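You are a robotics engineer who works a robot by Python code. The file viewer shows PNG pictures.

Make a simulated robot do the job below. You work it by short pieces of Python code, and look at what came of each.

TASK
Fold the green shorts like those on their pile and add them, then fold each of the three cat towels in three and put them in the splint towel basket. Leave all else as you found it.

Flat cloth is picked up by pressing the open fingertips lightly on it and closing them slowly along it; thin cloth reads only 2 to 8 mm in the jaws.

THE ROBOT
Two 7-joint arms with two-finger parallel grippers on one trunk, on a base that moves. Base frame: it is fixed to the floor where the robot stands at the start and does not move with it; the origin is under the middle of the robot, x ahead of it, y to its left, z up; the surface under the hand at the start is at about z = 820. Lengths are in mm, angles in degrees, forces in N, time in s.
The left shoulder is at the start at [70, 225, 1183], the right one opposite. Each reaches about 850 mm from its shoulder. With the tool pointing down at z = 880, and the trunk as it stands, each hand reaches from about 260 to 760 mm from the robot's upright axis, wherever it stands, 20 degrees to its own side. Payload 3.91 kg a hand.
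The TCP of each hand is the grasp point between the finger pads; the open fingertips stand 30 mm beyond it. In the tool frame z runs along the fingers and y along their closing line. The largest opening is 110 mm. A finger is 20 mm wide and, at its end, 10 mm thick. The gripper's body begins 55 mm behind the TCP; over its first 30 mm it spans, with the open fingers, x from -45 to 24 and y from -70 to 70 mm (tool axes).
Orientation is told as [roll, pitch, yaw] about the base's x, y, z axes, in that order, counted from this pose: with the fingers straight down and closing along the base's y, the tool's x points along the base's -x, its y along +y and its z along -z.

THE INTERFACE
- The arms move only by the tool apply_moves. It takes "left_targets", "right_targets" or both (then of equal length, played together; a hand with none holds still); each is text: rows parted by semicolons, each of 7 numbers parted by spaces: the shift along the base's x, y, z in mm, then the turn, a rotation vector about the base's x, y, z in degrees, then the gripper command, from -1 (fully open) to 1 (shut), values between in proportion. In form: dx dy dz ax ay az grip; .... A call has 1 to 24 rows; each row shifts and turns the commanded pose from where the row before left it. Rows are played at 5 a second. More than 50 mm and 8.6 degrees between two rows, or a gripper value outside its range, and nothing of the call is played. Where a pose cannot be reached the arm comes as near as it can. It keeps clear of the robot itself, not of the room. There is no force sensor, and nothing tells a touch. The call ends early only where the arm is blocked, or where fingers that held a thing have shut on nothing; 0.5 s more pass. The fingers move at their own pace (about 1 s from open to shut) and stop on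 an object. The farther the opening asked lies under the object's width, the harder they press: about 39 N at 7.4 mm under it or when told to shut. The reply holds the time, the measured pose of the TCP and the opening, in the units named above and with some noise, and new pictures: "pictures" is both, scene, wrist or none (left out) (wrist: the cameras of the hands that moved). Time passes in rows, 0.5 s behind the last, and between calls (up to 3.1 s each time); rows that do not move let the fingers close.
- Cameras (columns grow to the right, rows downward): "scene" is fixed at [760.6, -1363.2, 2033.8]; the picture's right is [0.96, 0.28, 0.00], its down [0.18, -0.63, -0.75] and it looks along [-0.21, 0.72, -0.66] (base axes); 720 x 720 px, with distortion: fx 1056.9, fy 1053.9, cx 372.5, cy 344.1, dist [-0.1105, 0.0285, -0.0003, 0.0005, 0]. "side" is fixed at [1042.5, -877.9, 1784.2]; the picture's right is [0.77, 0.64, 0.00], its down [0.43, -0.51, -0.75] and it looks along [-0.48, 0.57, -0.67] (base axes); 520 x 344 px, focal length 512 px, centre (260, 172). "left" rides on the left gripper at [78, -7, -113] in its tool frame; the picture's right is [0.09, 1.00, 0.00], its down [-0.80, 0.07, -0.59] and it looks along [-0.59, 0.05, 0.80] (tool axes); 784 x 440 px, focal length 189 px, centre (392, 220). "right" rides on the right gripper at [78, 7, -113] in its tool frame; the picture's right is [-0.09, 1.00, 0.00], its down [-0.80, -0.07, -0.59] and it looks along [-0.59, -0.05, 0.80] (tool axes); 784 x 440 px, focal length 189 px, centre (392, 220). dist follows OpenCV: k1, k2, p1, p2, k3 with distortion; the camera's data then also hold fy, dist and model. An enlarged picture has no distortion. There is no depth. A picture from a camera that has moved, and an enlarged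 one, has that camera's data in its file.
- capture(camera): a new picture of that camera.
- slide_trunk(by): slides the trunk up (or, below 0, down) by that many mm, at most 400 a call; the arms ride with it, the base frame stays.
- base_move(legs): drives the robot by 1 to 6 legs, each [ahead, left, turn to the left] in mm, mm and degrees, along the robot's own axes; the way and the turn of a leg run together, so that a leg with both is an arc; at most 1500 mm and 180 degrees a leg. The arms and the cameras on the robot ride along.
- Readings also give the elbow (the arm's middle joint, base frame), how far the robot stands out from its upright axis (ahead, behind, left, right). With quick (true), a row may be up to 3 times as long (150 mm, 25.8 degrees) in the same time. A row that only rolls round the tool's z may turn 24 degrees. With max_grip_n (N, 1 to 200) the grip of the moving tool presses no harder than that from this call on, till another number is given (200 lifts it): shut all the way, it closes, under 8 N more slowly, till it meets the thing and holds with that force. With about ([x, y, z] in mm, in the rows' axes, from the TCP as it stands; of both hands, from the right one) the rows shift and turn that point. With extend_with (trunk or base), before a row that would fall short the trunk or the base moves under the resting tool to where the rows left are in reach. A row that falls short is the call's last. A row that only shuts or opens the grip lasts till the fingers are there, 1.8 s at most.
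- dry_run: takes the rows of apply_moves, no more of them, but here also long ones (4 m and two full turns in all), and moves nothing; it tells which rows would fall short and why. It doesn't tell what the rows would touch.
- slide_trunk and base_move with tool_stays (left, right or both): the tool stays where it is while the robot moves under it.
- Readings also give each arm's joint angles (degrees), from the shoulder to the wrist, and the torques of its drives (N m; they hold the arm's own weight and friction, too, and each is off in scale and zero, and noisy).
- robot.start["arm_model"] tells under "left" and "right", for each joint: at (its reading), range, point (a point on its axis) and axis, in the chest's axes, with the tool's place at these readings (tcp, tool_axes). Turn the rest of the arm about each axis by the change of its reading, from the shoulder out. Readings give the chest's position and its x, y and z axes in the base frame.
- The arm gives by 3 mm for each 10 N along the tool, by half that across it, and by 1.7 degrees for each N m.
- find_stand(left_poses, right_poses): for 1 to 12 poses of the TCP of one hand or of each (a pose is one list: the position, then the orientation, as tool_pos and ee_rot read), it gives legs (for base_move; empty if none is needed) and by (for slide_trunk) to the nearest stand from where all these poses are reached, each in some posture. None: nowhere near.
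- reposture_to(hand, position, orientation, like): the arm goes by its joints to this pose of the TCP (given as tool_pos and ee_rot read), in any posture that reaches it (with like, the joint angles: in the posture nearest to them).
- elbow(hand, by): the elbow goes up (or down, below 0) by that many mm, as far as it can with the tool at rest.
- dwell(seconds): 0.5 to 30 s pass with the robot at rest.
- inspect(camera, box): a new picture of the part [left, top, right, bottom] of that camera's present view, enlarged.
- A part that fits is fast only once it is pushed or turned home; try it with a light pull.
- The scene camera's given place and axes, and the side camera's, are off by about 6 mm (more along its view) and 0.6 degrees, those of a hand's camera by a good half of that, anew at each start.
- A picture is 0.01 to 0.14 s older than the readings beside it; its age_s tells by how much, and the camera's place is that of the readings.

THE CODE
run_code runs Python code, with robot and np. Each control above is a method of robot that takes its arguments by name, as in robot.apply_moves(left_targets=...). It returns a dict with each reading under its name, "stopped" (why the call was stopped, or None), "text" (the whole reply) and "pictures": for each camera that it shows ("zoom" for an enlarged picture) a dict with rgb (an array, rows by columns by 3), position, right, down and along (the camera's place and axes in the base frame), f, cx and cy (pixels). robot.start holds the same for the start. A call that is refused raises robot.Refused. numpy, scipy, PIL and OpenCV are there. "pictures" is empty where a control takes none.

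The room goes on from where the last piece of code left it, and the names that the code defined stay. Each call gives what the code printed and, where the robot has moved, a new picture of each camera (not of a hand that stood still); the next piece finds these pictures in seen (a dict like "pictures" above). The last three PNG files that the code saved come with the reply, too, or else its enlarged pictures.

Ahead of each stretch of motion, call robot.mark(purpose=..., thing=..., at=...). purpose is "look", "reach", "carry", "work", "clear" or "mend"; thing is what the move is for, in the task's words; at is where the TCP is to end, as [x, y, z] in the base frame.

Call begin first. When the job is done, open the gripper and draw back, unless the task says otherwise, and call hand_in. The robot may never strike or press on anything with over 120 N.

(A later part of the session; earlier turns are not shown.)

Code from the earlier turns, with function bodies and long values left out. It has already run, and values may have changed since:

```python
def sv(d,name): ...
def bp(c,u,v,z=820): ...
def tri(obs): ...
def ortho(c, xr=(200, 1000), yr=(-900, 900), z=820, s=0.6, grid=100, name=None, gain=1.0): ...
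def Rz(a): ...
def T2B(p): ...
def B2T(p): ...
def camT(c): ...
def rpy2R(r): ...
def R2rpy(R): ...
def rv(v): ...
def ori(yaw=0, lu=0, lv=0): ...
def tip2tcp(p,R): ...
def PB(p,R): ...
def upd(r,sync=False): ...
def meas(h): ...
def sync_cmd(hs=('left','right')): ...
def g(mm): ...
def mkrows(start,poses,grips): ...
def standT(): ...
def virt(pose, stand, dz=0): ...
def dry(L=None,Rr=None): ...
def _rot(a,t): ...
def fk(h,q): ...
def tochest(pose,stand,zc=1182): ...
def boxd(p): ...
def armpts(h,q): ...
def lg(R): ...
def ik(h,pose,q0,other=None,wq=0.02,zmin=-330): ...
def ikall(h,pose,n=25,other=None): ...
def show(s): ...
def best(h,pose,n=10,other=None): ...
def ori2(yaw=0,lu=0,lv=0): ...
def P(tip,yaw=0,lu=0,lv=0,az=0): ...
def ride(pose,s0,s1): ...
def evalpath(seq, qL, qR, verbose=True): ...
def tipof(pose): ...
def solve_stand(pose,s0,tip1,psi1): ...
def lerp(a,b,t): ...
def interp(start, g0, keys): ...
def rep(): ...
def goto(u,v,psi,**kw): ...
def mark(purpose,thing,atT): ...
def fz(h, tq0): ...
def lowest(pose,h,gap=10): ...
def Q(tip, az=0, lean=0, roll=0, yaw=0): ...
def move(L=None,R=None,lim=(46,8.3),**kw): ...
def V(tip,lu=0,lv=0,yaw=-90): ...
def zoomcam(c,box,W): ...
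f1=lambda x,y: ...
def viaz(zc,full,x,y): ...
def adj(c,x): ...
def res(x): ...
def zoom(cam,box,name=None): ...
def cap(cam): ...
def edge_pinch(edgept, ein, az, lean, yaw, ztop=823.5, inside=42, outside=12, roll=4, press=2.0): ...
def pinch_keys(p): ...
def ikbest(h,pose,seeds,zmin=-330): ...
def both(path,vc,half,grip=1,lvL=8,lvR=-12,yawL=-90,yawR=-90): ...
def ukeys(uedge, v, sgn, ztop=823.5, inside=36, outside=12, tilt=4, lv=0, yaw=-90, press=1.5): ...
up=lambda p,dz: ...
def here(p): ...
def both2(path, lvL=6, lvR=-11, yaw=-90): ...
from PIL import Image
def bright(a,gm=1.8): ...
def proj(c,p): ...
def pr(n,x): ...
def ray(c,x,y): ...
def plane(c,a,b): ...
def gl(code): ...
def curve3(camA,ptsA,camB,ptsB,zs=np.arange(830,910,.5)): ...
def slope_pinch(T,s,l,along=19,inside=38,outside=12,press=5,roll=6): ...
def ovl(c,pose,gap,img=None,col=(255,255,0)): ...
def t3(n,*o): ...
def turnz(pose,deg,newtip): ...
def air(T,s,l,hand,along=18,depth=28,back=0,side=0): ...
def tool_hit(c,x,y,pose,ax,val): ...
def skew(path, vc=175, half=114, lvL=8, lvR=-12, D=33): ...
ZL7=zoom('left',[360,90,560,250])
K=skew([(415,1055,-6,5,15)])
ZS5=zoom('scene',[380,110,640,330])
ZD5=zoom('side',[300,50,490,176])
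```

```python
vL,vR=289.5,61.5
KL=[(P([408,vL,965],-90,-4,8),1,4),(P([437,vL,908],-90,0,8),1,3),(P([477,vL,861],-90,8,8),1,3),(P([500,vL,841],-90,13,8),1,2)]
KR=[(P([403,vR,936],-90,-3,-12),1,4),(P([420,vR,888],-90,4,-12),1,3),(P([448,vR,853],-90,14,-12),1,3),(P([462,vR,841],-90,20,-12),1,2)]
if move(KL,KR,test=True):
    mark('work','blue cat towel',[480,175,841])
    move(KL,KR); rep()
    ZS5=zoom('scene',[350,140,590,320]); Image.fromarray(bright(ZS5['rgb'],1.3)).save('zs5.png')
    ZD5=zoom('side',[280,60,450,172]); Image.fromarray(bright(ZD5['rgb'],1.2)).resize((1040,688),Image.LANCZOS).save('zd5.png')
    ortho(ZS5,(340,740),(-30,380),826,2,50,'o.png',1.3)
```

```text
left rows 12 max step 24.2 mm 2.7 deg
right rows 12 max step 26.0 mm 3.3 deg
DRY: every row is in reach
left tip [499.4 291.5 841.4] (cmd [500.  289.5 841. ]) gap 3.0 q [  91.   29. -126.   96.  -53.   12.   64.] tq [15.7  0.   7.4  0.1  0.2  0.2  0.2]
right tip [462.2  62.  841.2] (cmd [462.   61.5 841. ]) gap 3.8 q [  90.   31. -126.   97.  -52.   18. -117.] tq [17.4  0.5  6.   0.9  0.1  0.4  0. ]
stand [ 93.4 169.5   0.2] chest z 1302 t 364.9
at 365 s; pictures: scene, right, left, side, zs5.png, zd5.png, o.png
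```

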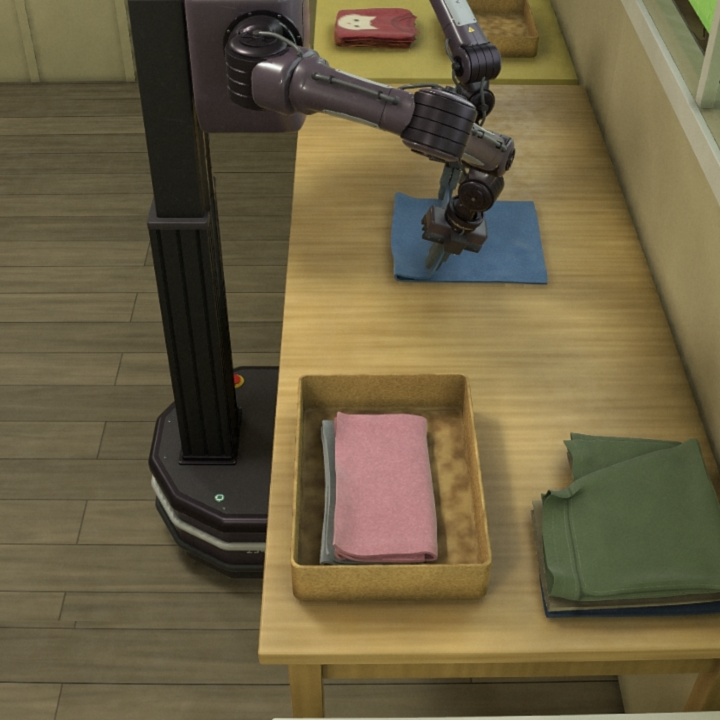

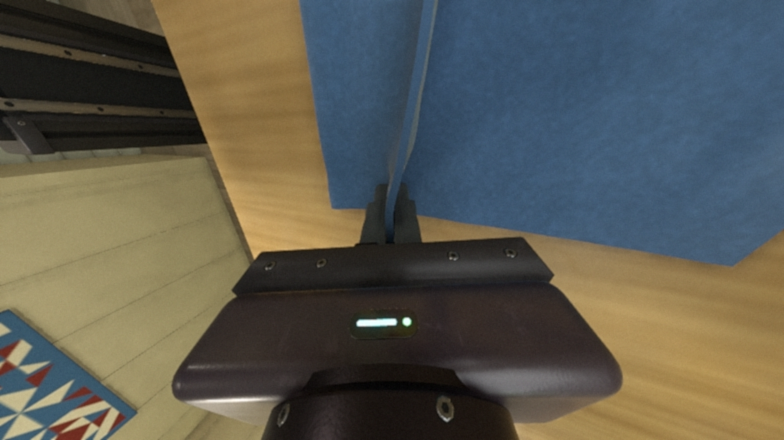

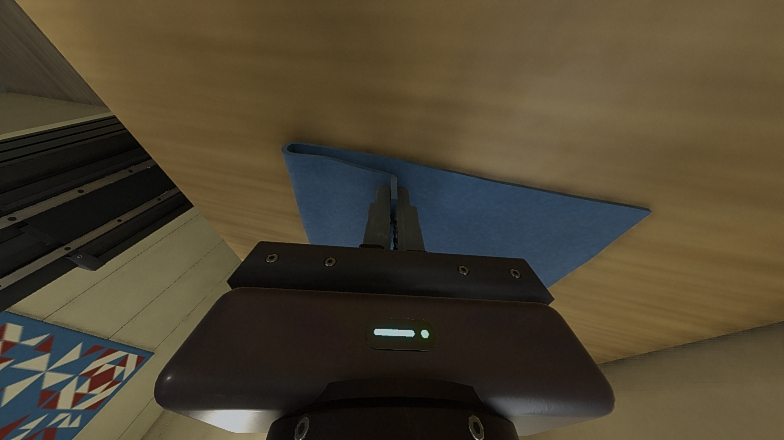

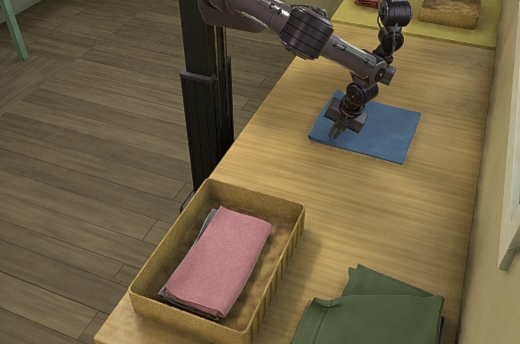

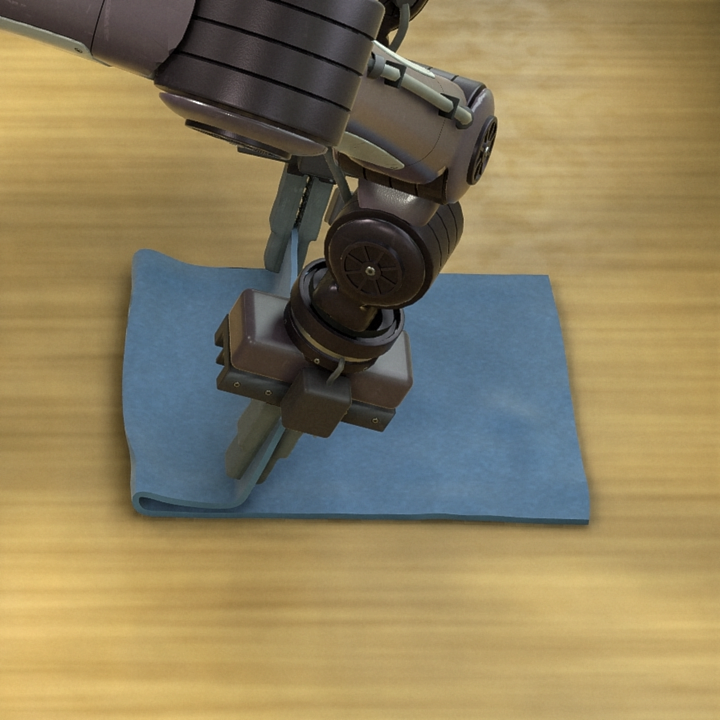

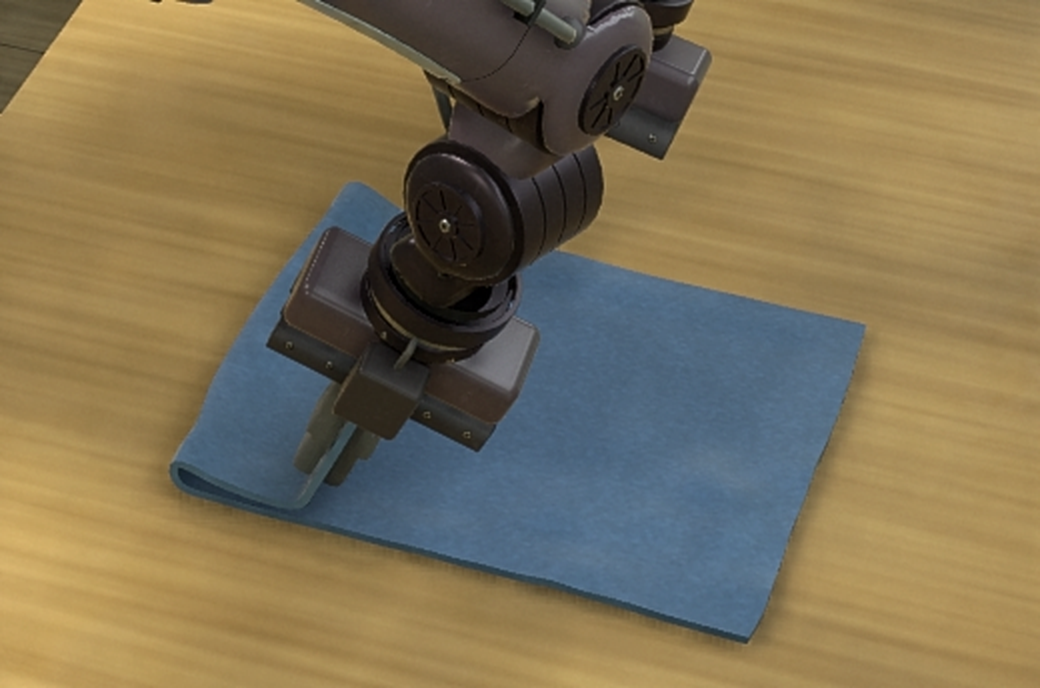

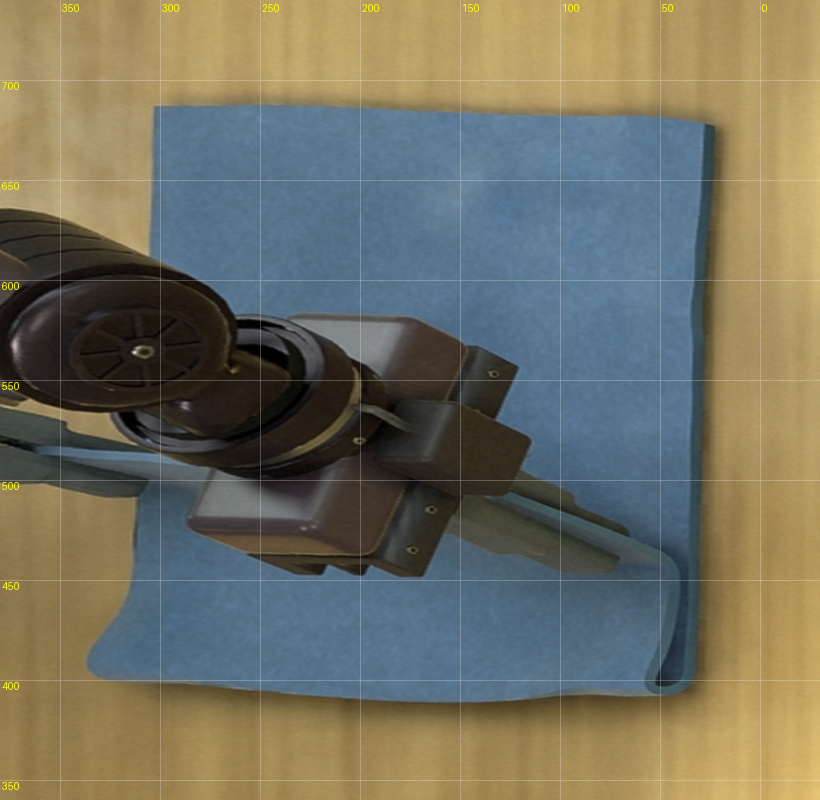

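```python
KL=[(P([490,vL,848],-90,13,8),1,2),(P([483,vL,842],-90,13,8),1,2)]
KR=[(P([452,vR,848],-90,20,-12),1,2),(P([446,vR,842],-90,20,-12),1,2)]
move(KL,KR); rep()
ZS5=zoom('scene',[350,140,590,320])
ZD5=zoom('side',[290,80,390,146]); Image.fromarray(bright(ZD5['rgb'],1.2)).resize((1040,688),Image.LANCZOS).save('zd5.png')
ZL7=zoom('left',[260,110,440,230]); Image.fromarray(bright(ZL7['rgb'],2)).save('zl5.png')
ortho(ZS5,(340,740),(-30,380),826,2,50,'o.png',1.3)
```

```text
left tip [482.5 291.6 842.4] (cmd [483.  289.5 842. ]) gap 3.0 q [  91.   31. -126.   99.  -53.   11.   66.] tq [14.8 -0.7  7.3 -0.3  0.2  0.4  0.1]
right tip [445.5  62.3 842.4] (cmd [446.   61.5 842. ]) gap 3.8 q [  89.   32. -126.  101.  -52.   16. -115.] tq [15.9 -0.7  6.1  0.8  0.2  0.5  0. ]
stand [ 93.4 169.5   0.2] chest z 1302 t 366.2
at 366 s; pictures: scene, right, left, side, zd5.png, zl5.png, o.png
```

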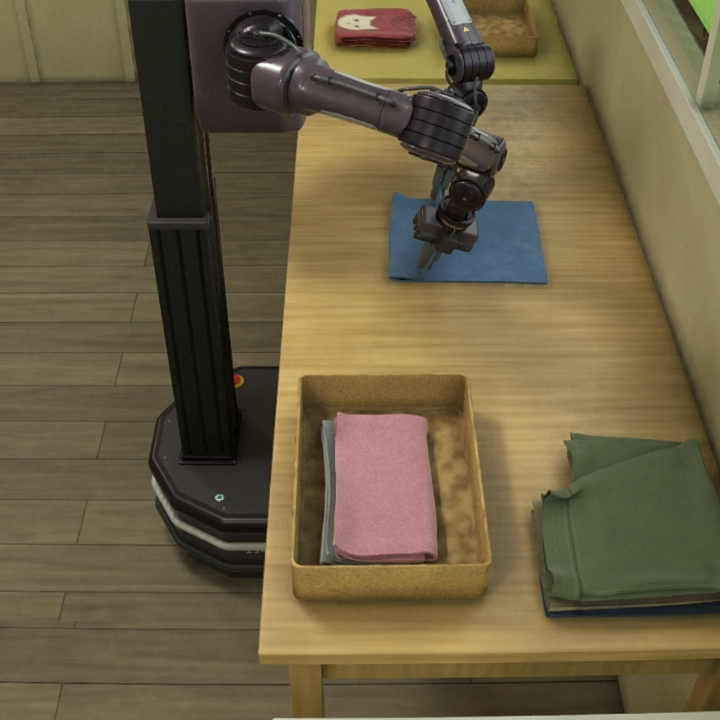

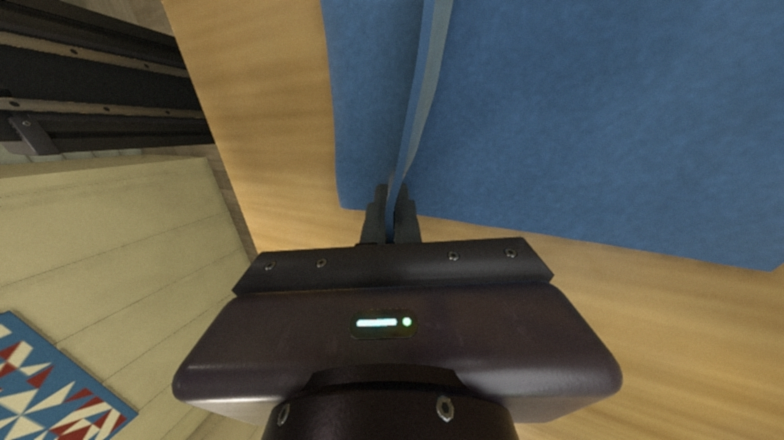

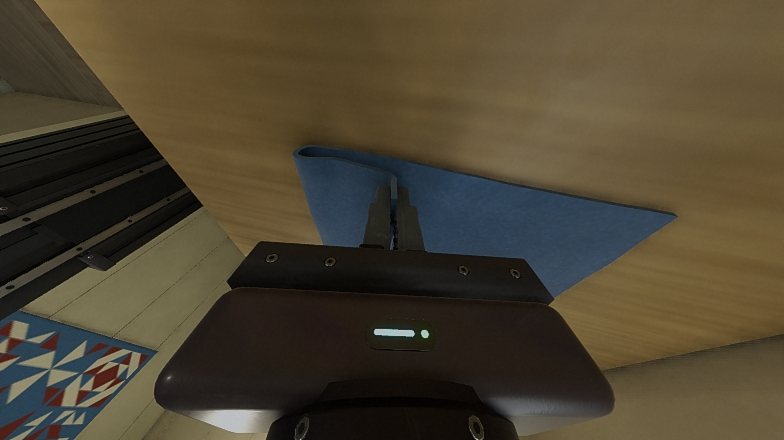

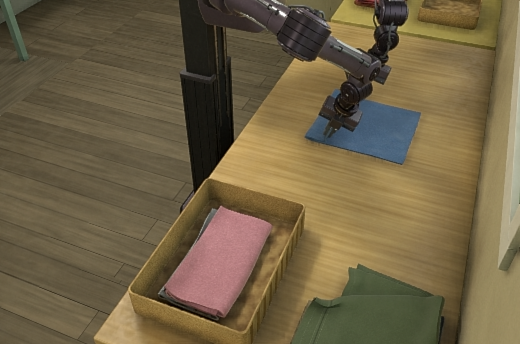

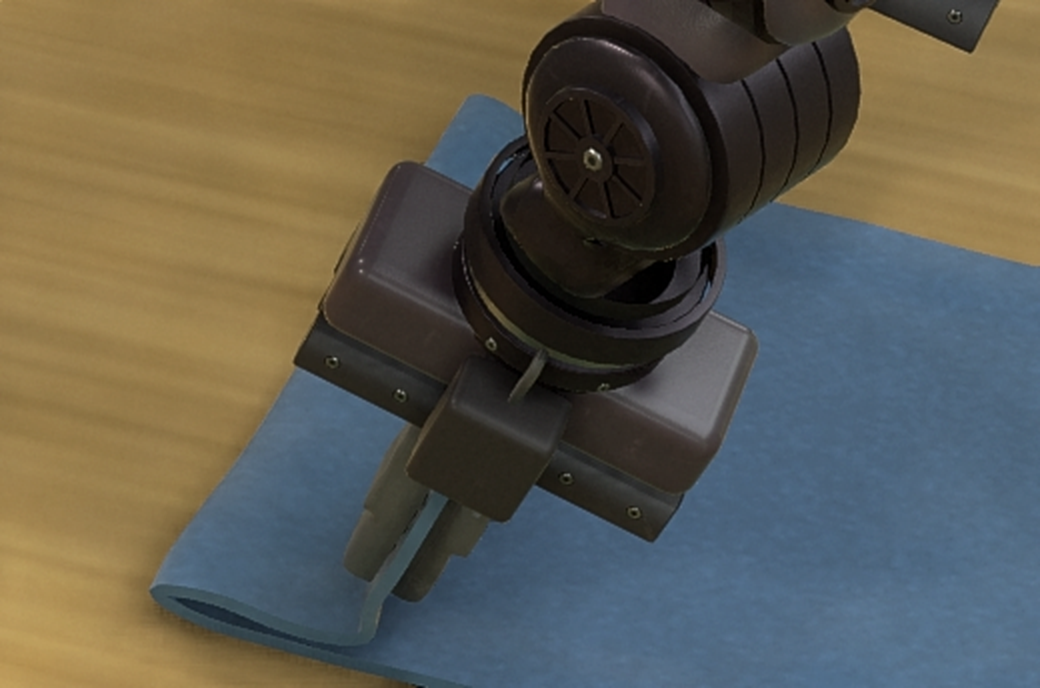

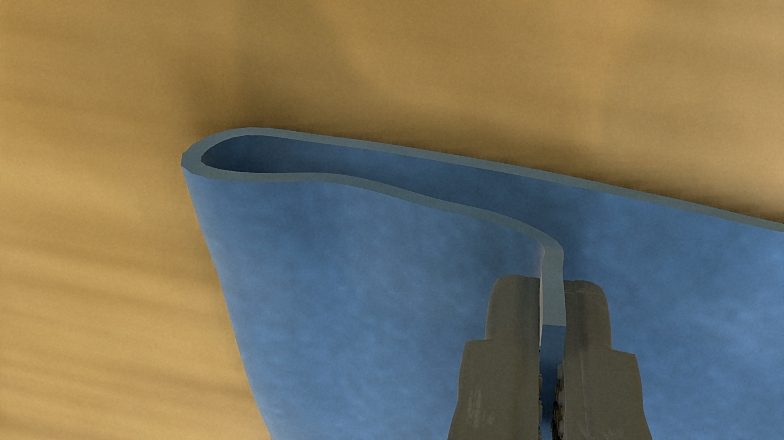

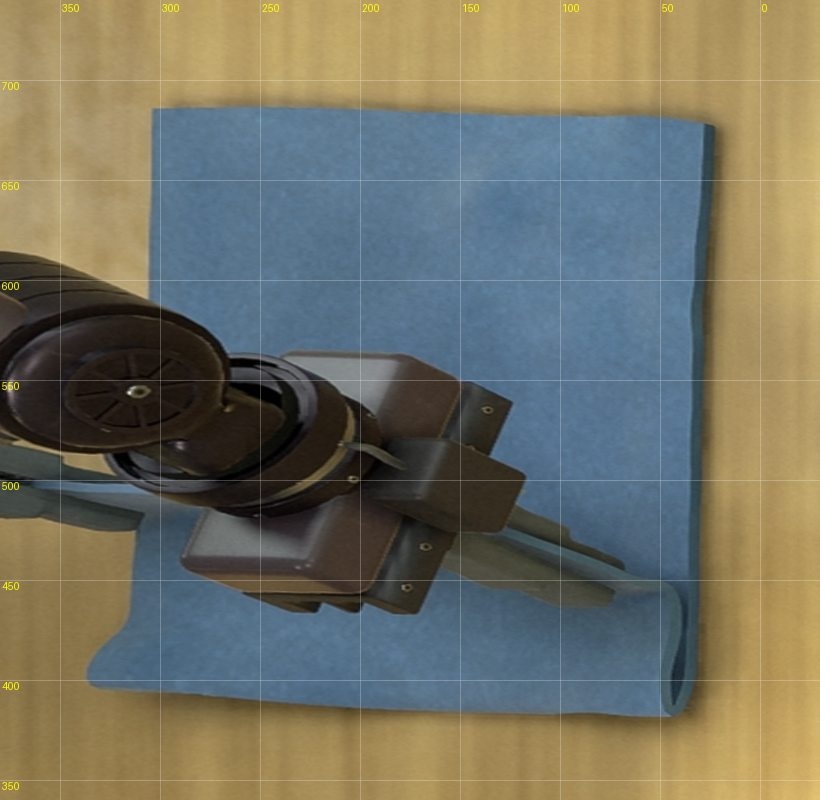

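```python
pL=ukeys(688,290,1,lv=4); pR=ukeys(681,49,1,lv=-6)
KL=[(P([501,vL,843],-90,10,8),g(44),3),(P([528,vL,845],-90,8,8),g(44),2),(P([560,vL,856],-90,6,6),g(48),2),(pL['hover'],g(48),4)]
KR=[(P([465,vR,846],-90,15,-12),g(44),3),(P([500,vR,846],-90,10,-12),g(44),2),(P([545,vR-2,853],-90,6,-10),g(48),2),(pR['hover'],g(48),4)]
if move(KL,KR,test=True):
    mark('reach','blue cat towel',[660,170,825])
    move(KL,KR); rep()
    ZS5=zoom('scene',[350,140,590,320])
    ZD5=zoom('side',[280,60,450,172]); Image.fromarray(bright(ZD5['rgb'],1.2)).resize((1040,688),Image.LANCZOS).save('zd5.png')
    ortho(ZS5,(340,740),(-30,380),826,2,50,'o.png',1.3)
    Lc=cap('left'); Rc=cap('right')
    a=ortho(Lc,(340,740),(130,380),825,2,50,None,1.8); b=ortho(Rc,(340,740),(-30,200),825,2,50,None,1.2)
    I=Image.new('RGB',(a.width+b.width,a.height)); I.paste(a,(0,0)); I.paste(b,(a.width,0)); I.save('o2.png')
```

```text
left rows 11 max step 35.5 mm 1.4 deg
right rows 11 max step 35.5 mm 2.5 deg
DRY: every row is in reach
left tip [674.7 292.3 861.3] (cmd [676. 290. 861.]) gap 47.5 q [  90.   11. -126.   57.  -58.   24.   50.] tq [20.  -0.3  5.8 -3.2  0.2  0.   0.2]
right tip [668.8  50.2 862.8] (cmd [669.   49.  861.4]) gap 47.8 q [  91.   15. -127.   62.  -54.   24. -127.] tq [21.6  0.1  5.1 -2.8  0.2  0.1  0. ]
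stand [ 93.4 169.5   0.2] chest z 1302 t 369.1
at 369 s; pictures: scene, right, left, side, zd5.png, o.png, o2.png
```

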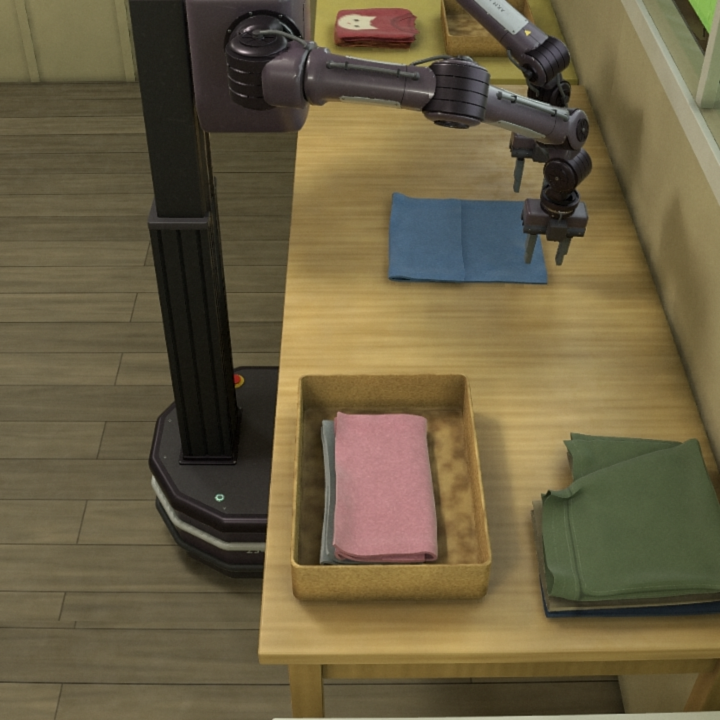

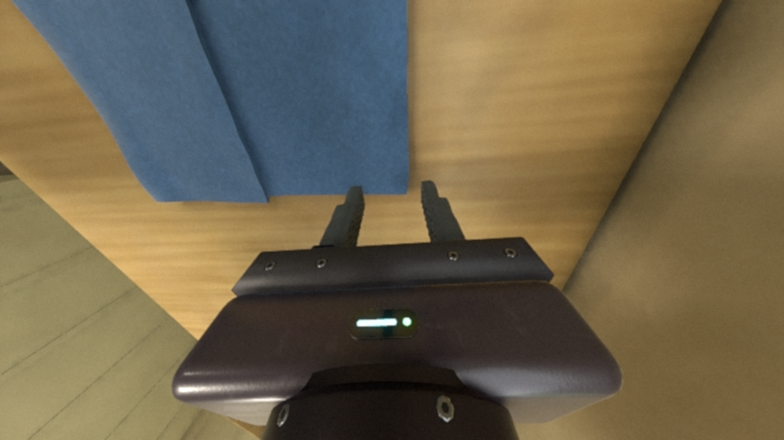

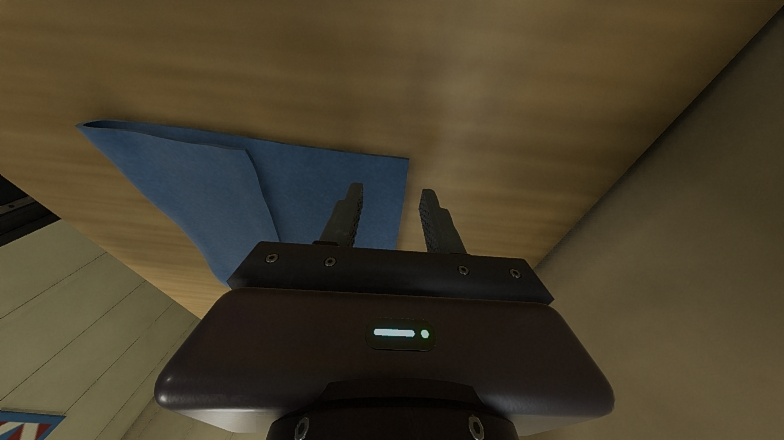

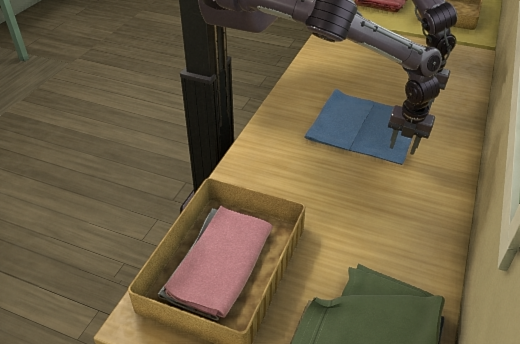

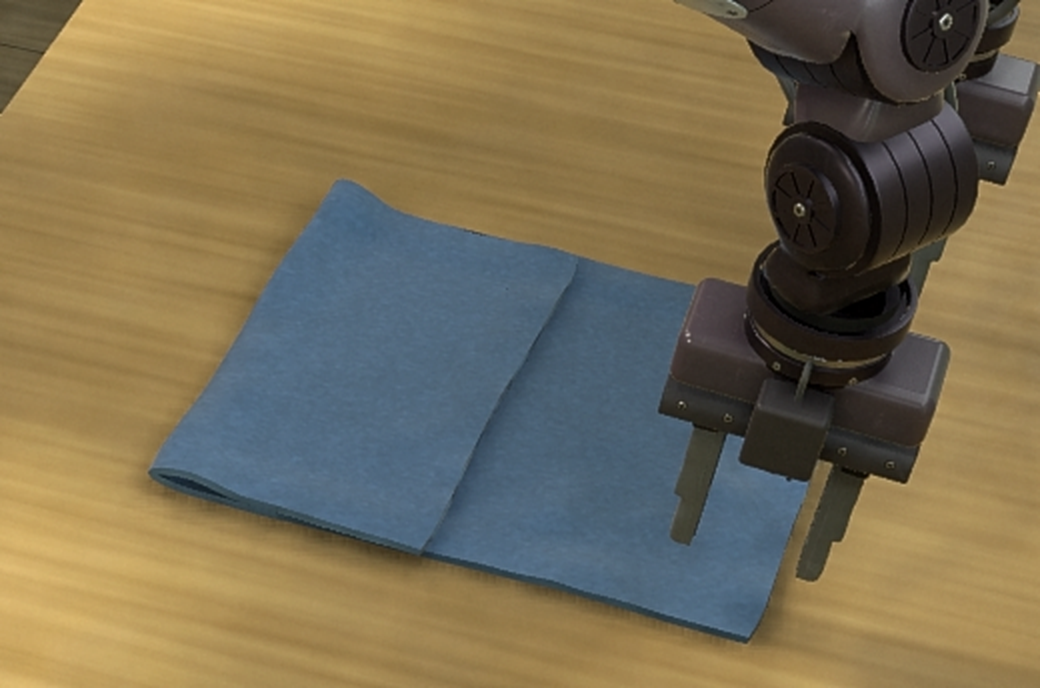

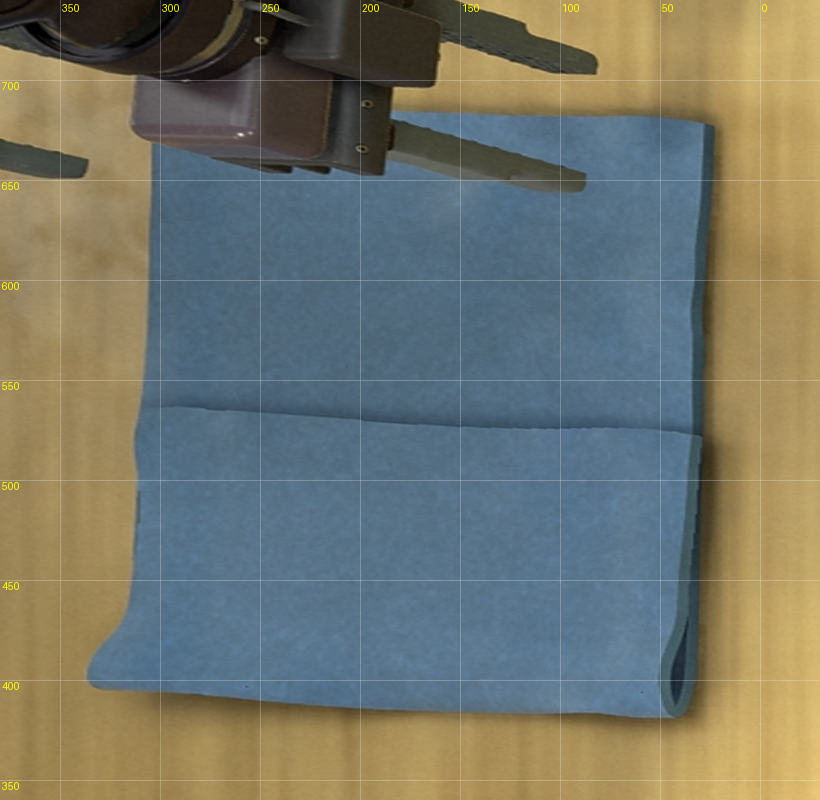

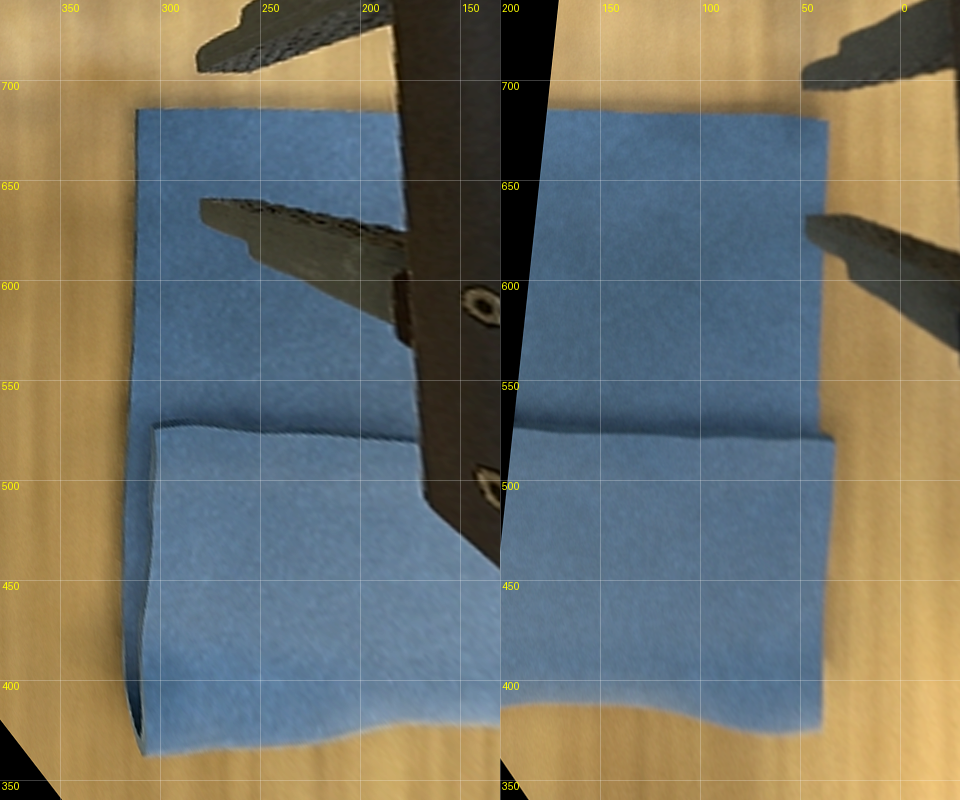

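```python
pL=ukeys(686.5,293,1,lv=4); pR=ukeys(681,52,1,lv=-6)
move([(pL['low'],g(48),2)]+pinch_keys(pL),[(pR['low'],g(48),2)]+pinch_keys(pR)); rep()
ZL7=zoom('left',[330,140,460,240]); ZR7=zoom('right',[330,140,460,240])
I=Image.new('RGB',(784,880)); I.paste(Image.fromarray(bright(ZL7['rgb'],2)),(0,0)); I.paste(Image.fromarray(bright(ZR7['rgb'],1.3)),(0,440)); I.save('w.png')
ZS6=zoom('scene',[490,235,570,295]); Image.fromarray(bright(ZS6['rgb'],1.5)).save('zs6.png')
```

```text
left tip [654.8 295.  823.8] (cmd [654.5 293.  822.4]) gap 4.2 q [  86.   13. -125.   59.  -55.   19.   51.] tq [17.2 -0.4  5.4 -2.2 -0.   0.2  0. ]
right tip [649.5  53.4 824. ] (cmd [649.   52.  822.8]) gap 4.2 q [  86.   16. -124.   63.  -53.   18. -127.] tq [19.2  0.   4.9 -1.1 -0.1  0.3 -0. ]
stand [ 93.4 169.5   0.2] chest z 1303 t 371.8
at 372 s; pictures: scene, right, left, side, w.png, zs6.png
```

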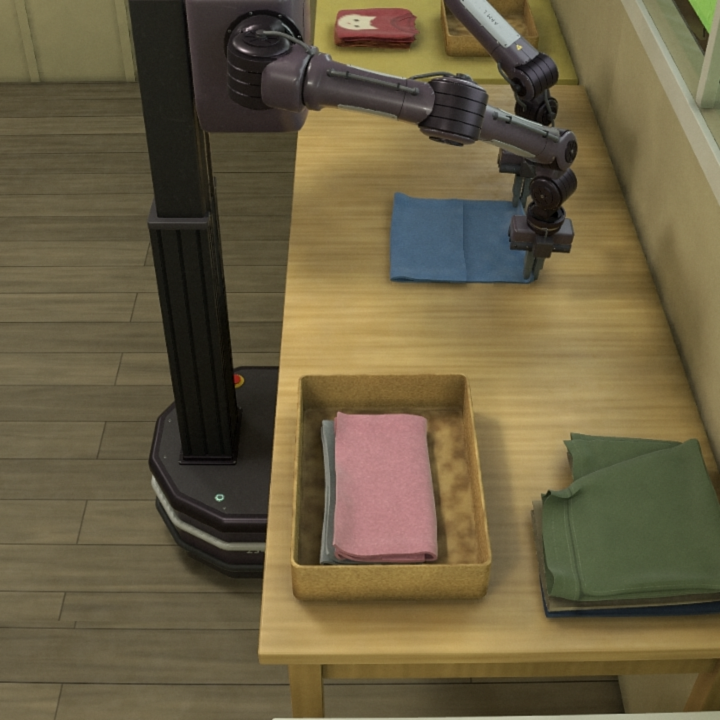

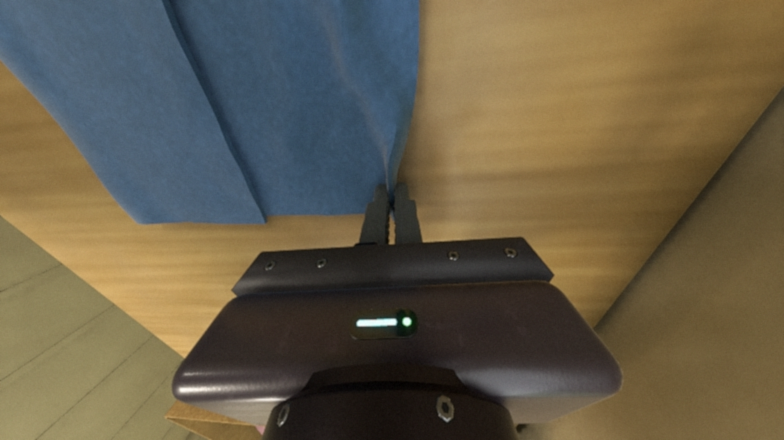

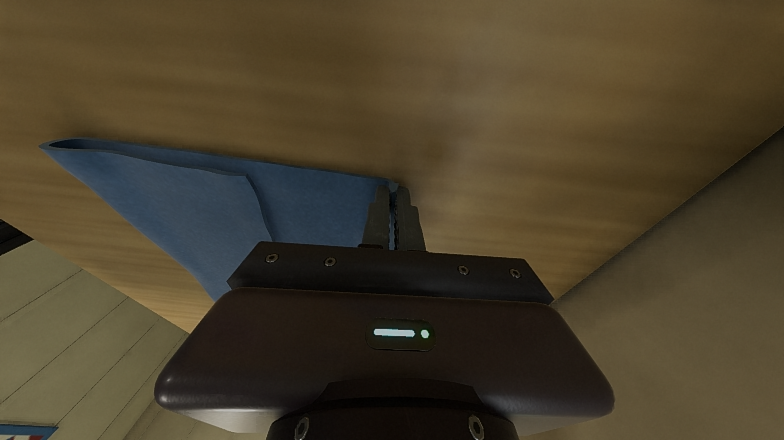

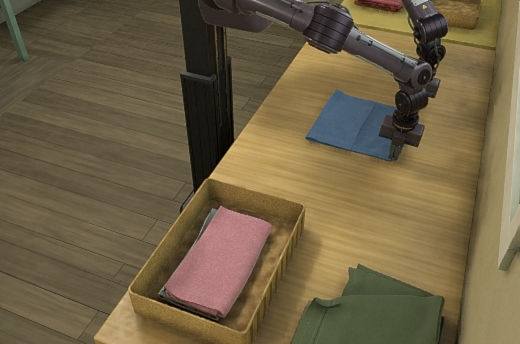

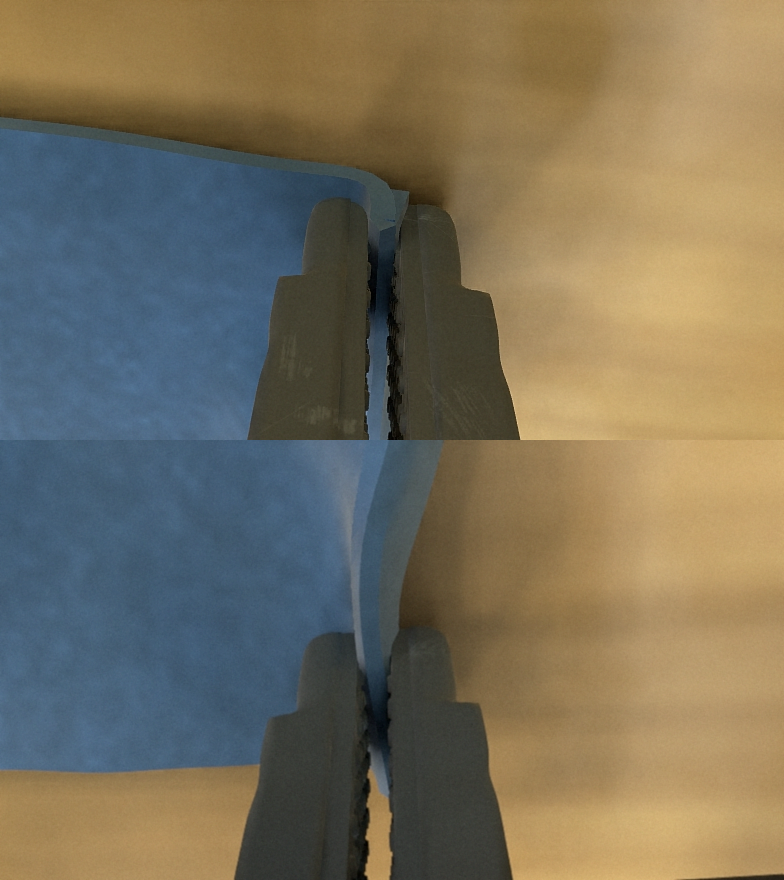

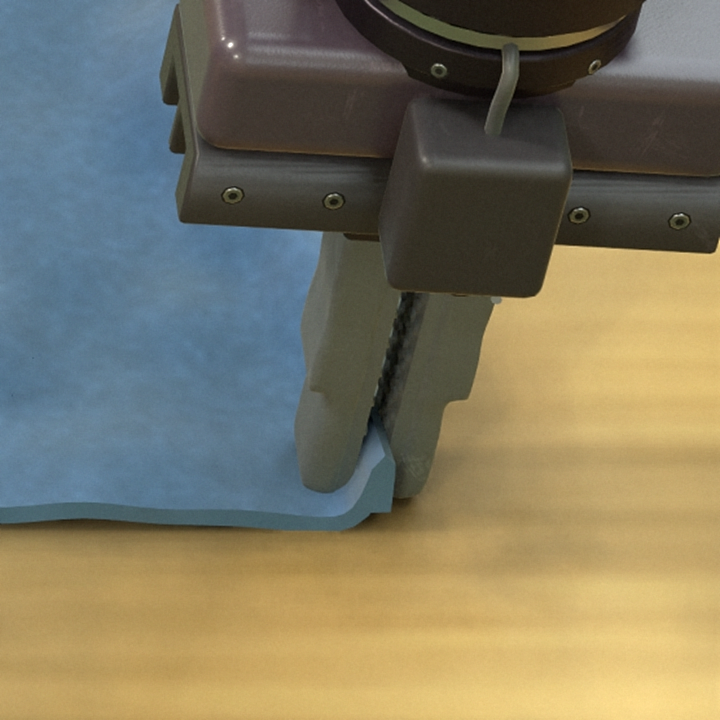

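```python
K=both2([(634,294,628,53,880,-8,3,1),(548,296,538,55,928,-20,4,1),(473,298,459,57,888,-28,3,1),(441,299,427,58,850,-30,3,1)],lvL=8,lvR=-12)
if move(*K,test=True):
    mark('work','blue cat towel',[434,178,850])
    move(*K); rep()
    ZS5=zoom('scene',[350,160,530,310]); Image.fromarray(bright(ZS5['rgb'],1.4)).save('zs5.png')
    ZD5=zoom('side',[280,70,420,162]); Image.fromarray(bright(ZD5['rgb'],1.2)).resize((1040,688),Image.LANCZOS).save('zd5.png')
    ZL7=zoom('left',[300,100,540,240]); Image.fromarray(bright(ZL7['rgb'],2)).save('zl5.png')
```

```text
left rows 13 max step 33.7 mm 4.2 deg
right rows 13 max step 35.1 mm 4.5 deg
DRY: every row is in reach
left tip [440.5 301.4 849.8] (cmd [441. 299. 850.]) gap 4.0 q [  74.   53. -130.  130.  -13.  -59.   39.] tq [ 9.4  0.6  5.6  4.9  0.8 -0.2  0.2]
right tip [427.   59.1 850.7] (cmd [427.  58. 850.]) gap 4.0 q [  77.   50. -138.  132.   -1.  -60. -144.] tq [10.4  1.1  4.2  5.   0.8  0.   0. ]
stand [ 93.4 169.5   0.2] chest z 1303 t 375.0
at 375 s; pictures: scene, right, left, side, zs5.png, zd5.png, zl5.png
```

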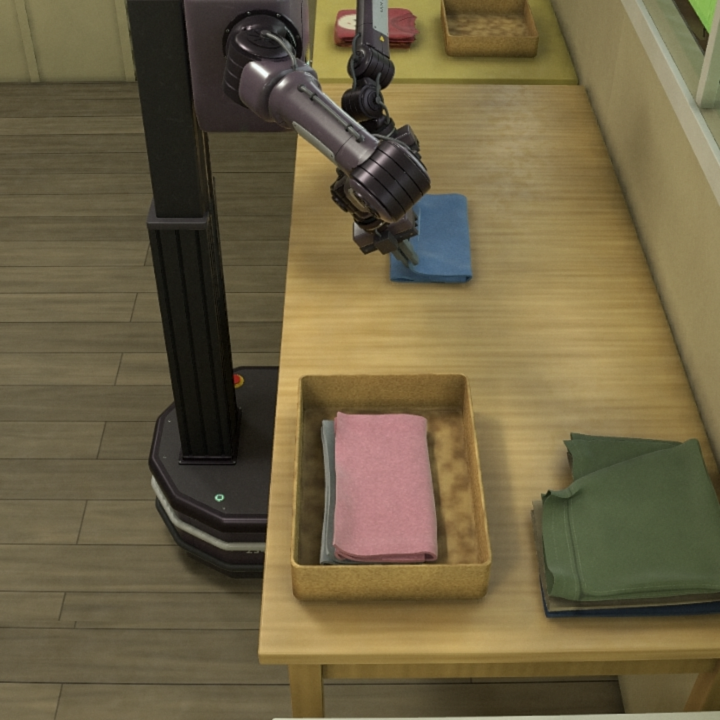

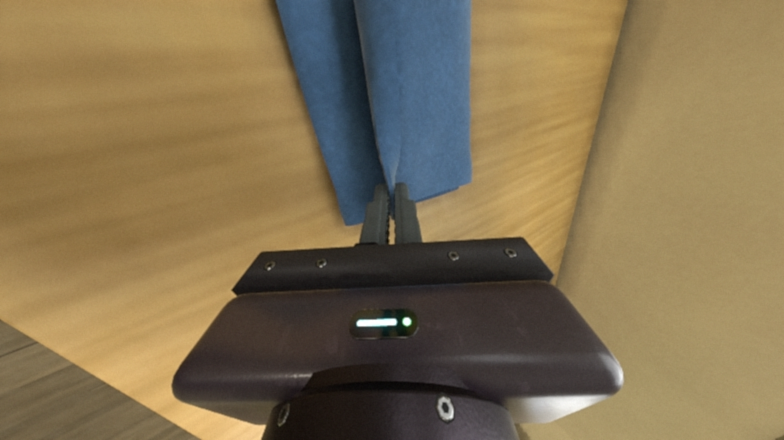

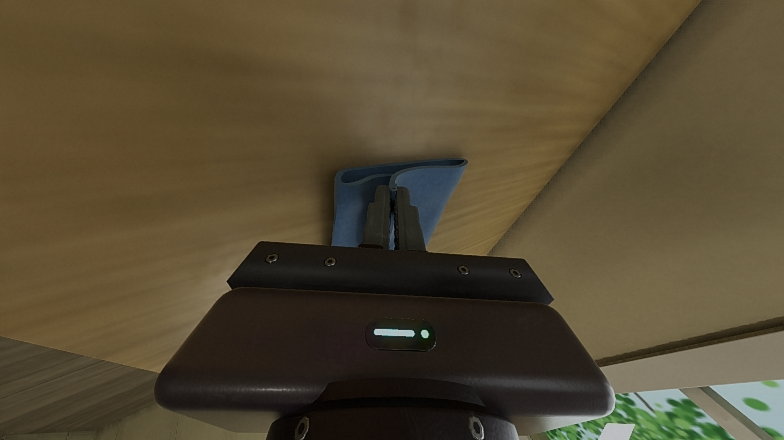

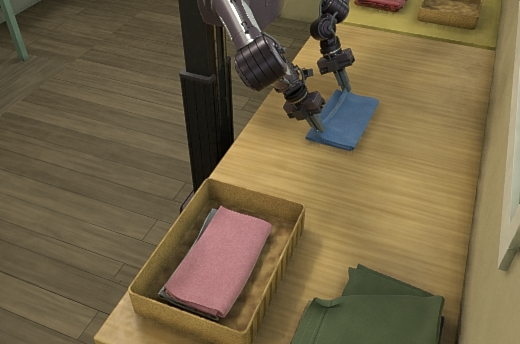

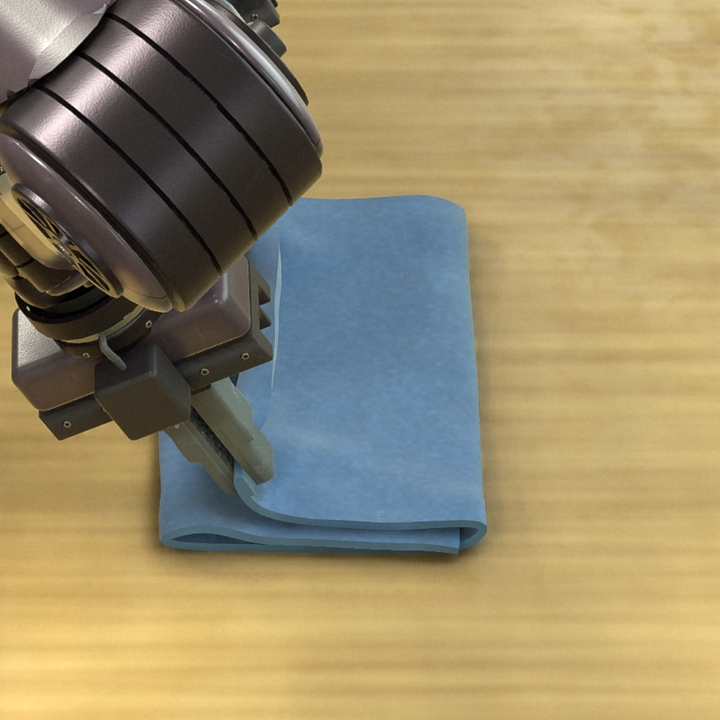

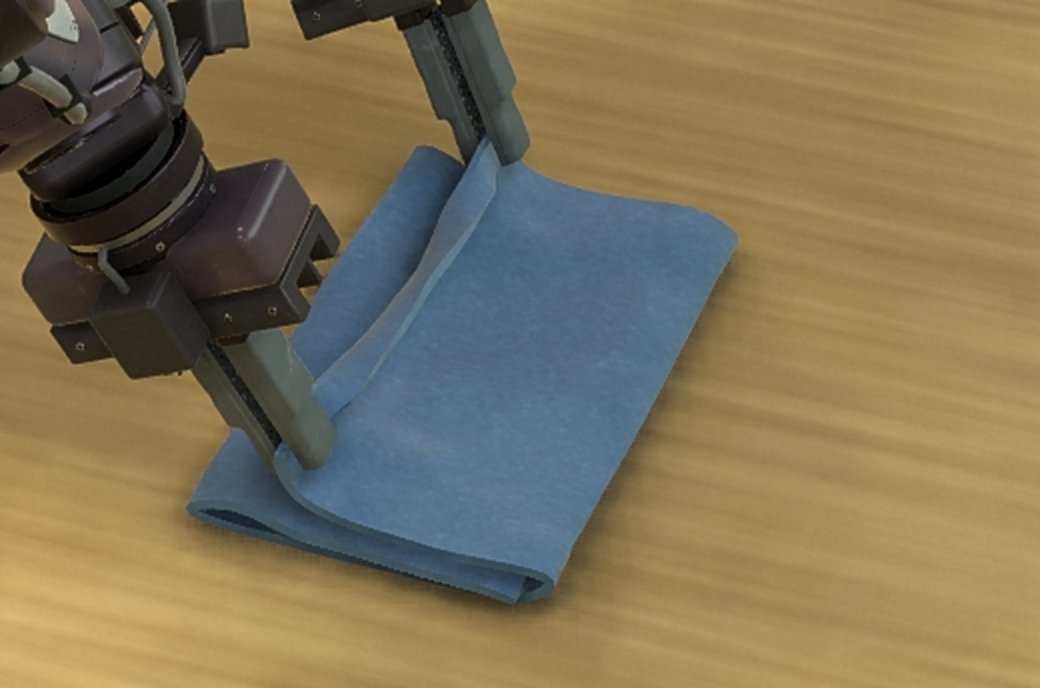

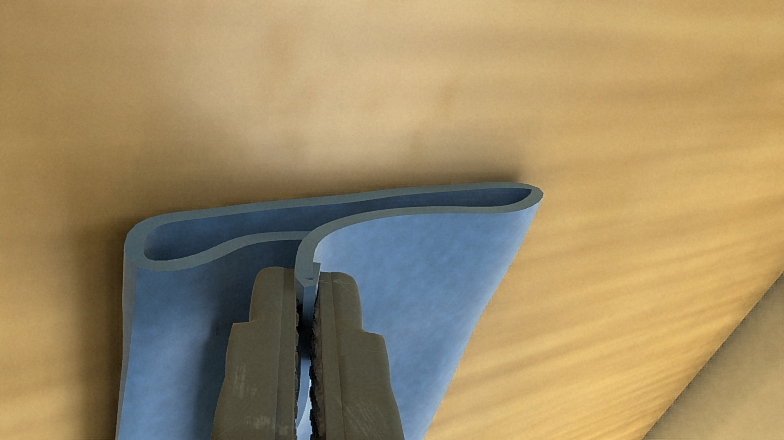

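```python
for nm,pt,zz in [('fold R',(487,530),830),('inner edge R',(459,545),826),('near R',(160,541),828),('fold L',(466,212),832)]: print(nm,bp(ZS5,*pt,zz).round(1))
t3('fold L',(ZS5,466,212),(ZD5,368.5,119),(ZL7,542,192))
t3('near L',(ZD5,208,75),(ZL7,128,240))
```

```text
fold R [538.3  39.6 830. ]
inner edge R [524.9  33.3 826. ]
near R [384.6  34.4 828. ]
fold L [548.8 305.8 832. ]
fold L [550.1 310.5 828.9] [0.7, 0.7, 0.9]
near L [399.  317.  833.6] [1.5, 1.5]
at 375 s; pictures: none, as the robot has not moved
```

```python
uL,uR=434,420
K=both2([(uL,299,uR,58,850,-30,1,1),(uL+4,299,uR+4,58,852,-30,3,g(26)),(uL-33,299,uR-33,58,852,-24,3,g(28)),(uL-38,297,uR-38,60,880,-12,3,g(54))],lvL=8,lvR=-12)
if move(*K,test=True):
    mark('clear','blue cat towel',[389,178,880])
    move(*K); rep()
    ZS5=zoom('scene',[350,160,530,310]); Image.fromarray(bright(ZS5['rgb'],1.4)).save('zs5.png')
    ZD5=zoom('side',[280,70,420,162]); Image.fromarray(bright(ZD5['rgb'],1.2)).resize((1040,688),Image.LANCZOS).save('zd5.png')
    Lc=cap('left'); Rc=cap('right')
    a=ortho(Lc,(340,600),(130,380),832,2,50,None,1.8); b=ortho(Rc,(340,600),(-30,200),832,2,50,None,1.2)
    I=Image.new('RGB',(a.width+b.width,a.height)); I.paste(a,(0,0)); I.paste(b,(a.width,0)); I.save('o2.png')
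```

```text
left rows 10 max step 16.5 mm 4.0 deg
right rows 10 max step 16.5 mm 4.0 deg
DRY: every row is in reach
left tip [396.2 299.7 880.3] (cmd [396. 297. 880.]) gap 53.5 q [  70.   54. -106.  135.  -61.  -40.   70.] tq [ 8.4  0.7  6.2  3.5  0.7 -0.1  0.1]
right tip [382.2  61.  880.9] (cmd [382.  60. 880.]) gap 54.5 q [  73.   54. -112.  137.  -53.  -42. -110.] tq [10.2  0.7  4.6  4.1  0.6 -0.1 -0.1]
stand [ 93.4 169.5   0.2] chest z 1303 t 378.3
at 378 s; pictures: scene, right, left, side, zs5.png, zd5.png, o2.png
```

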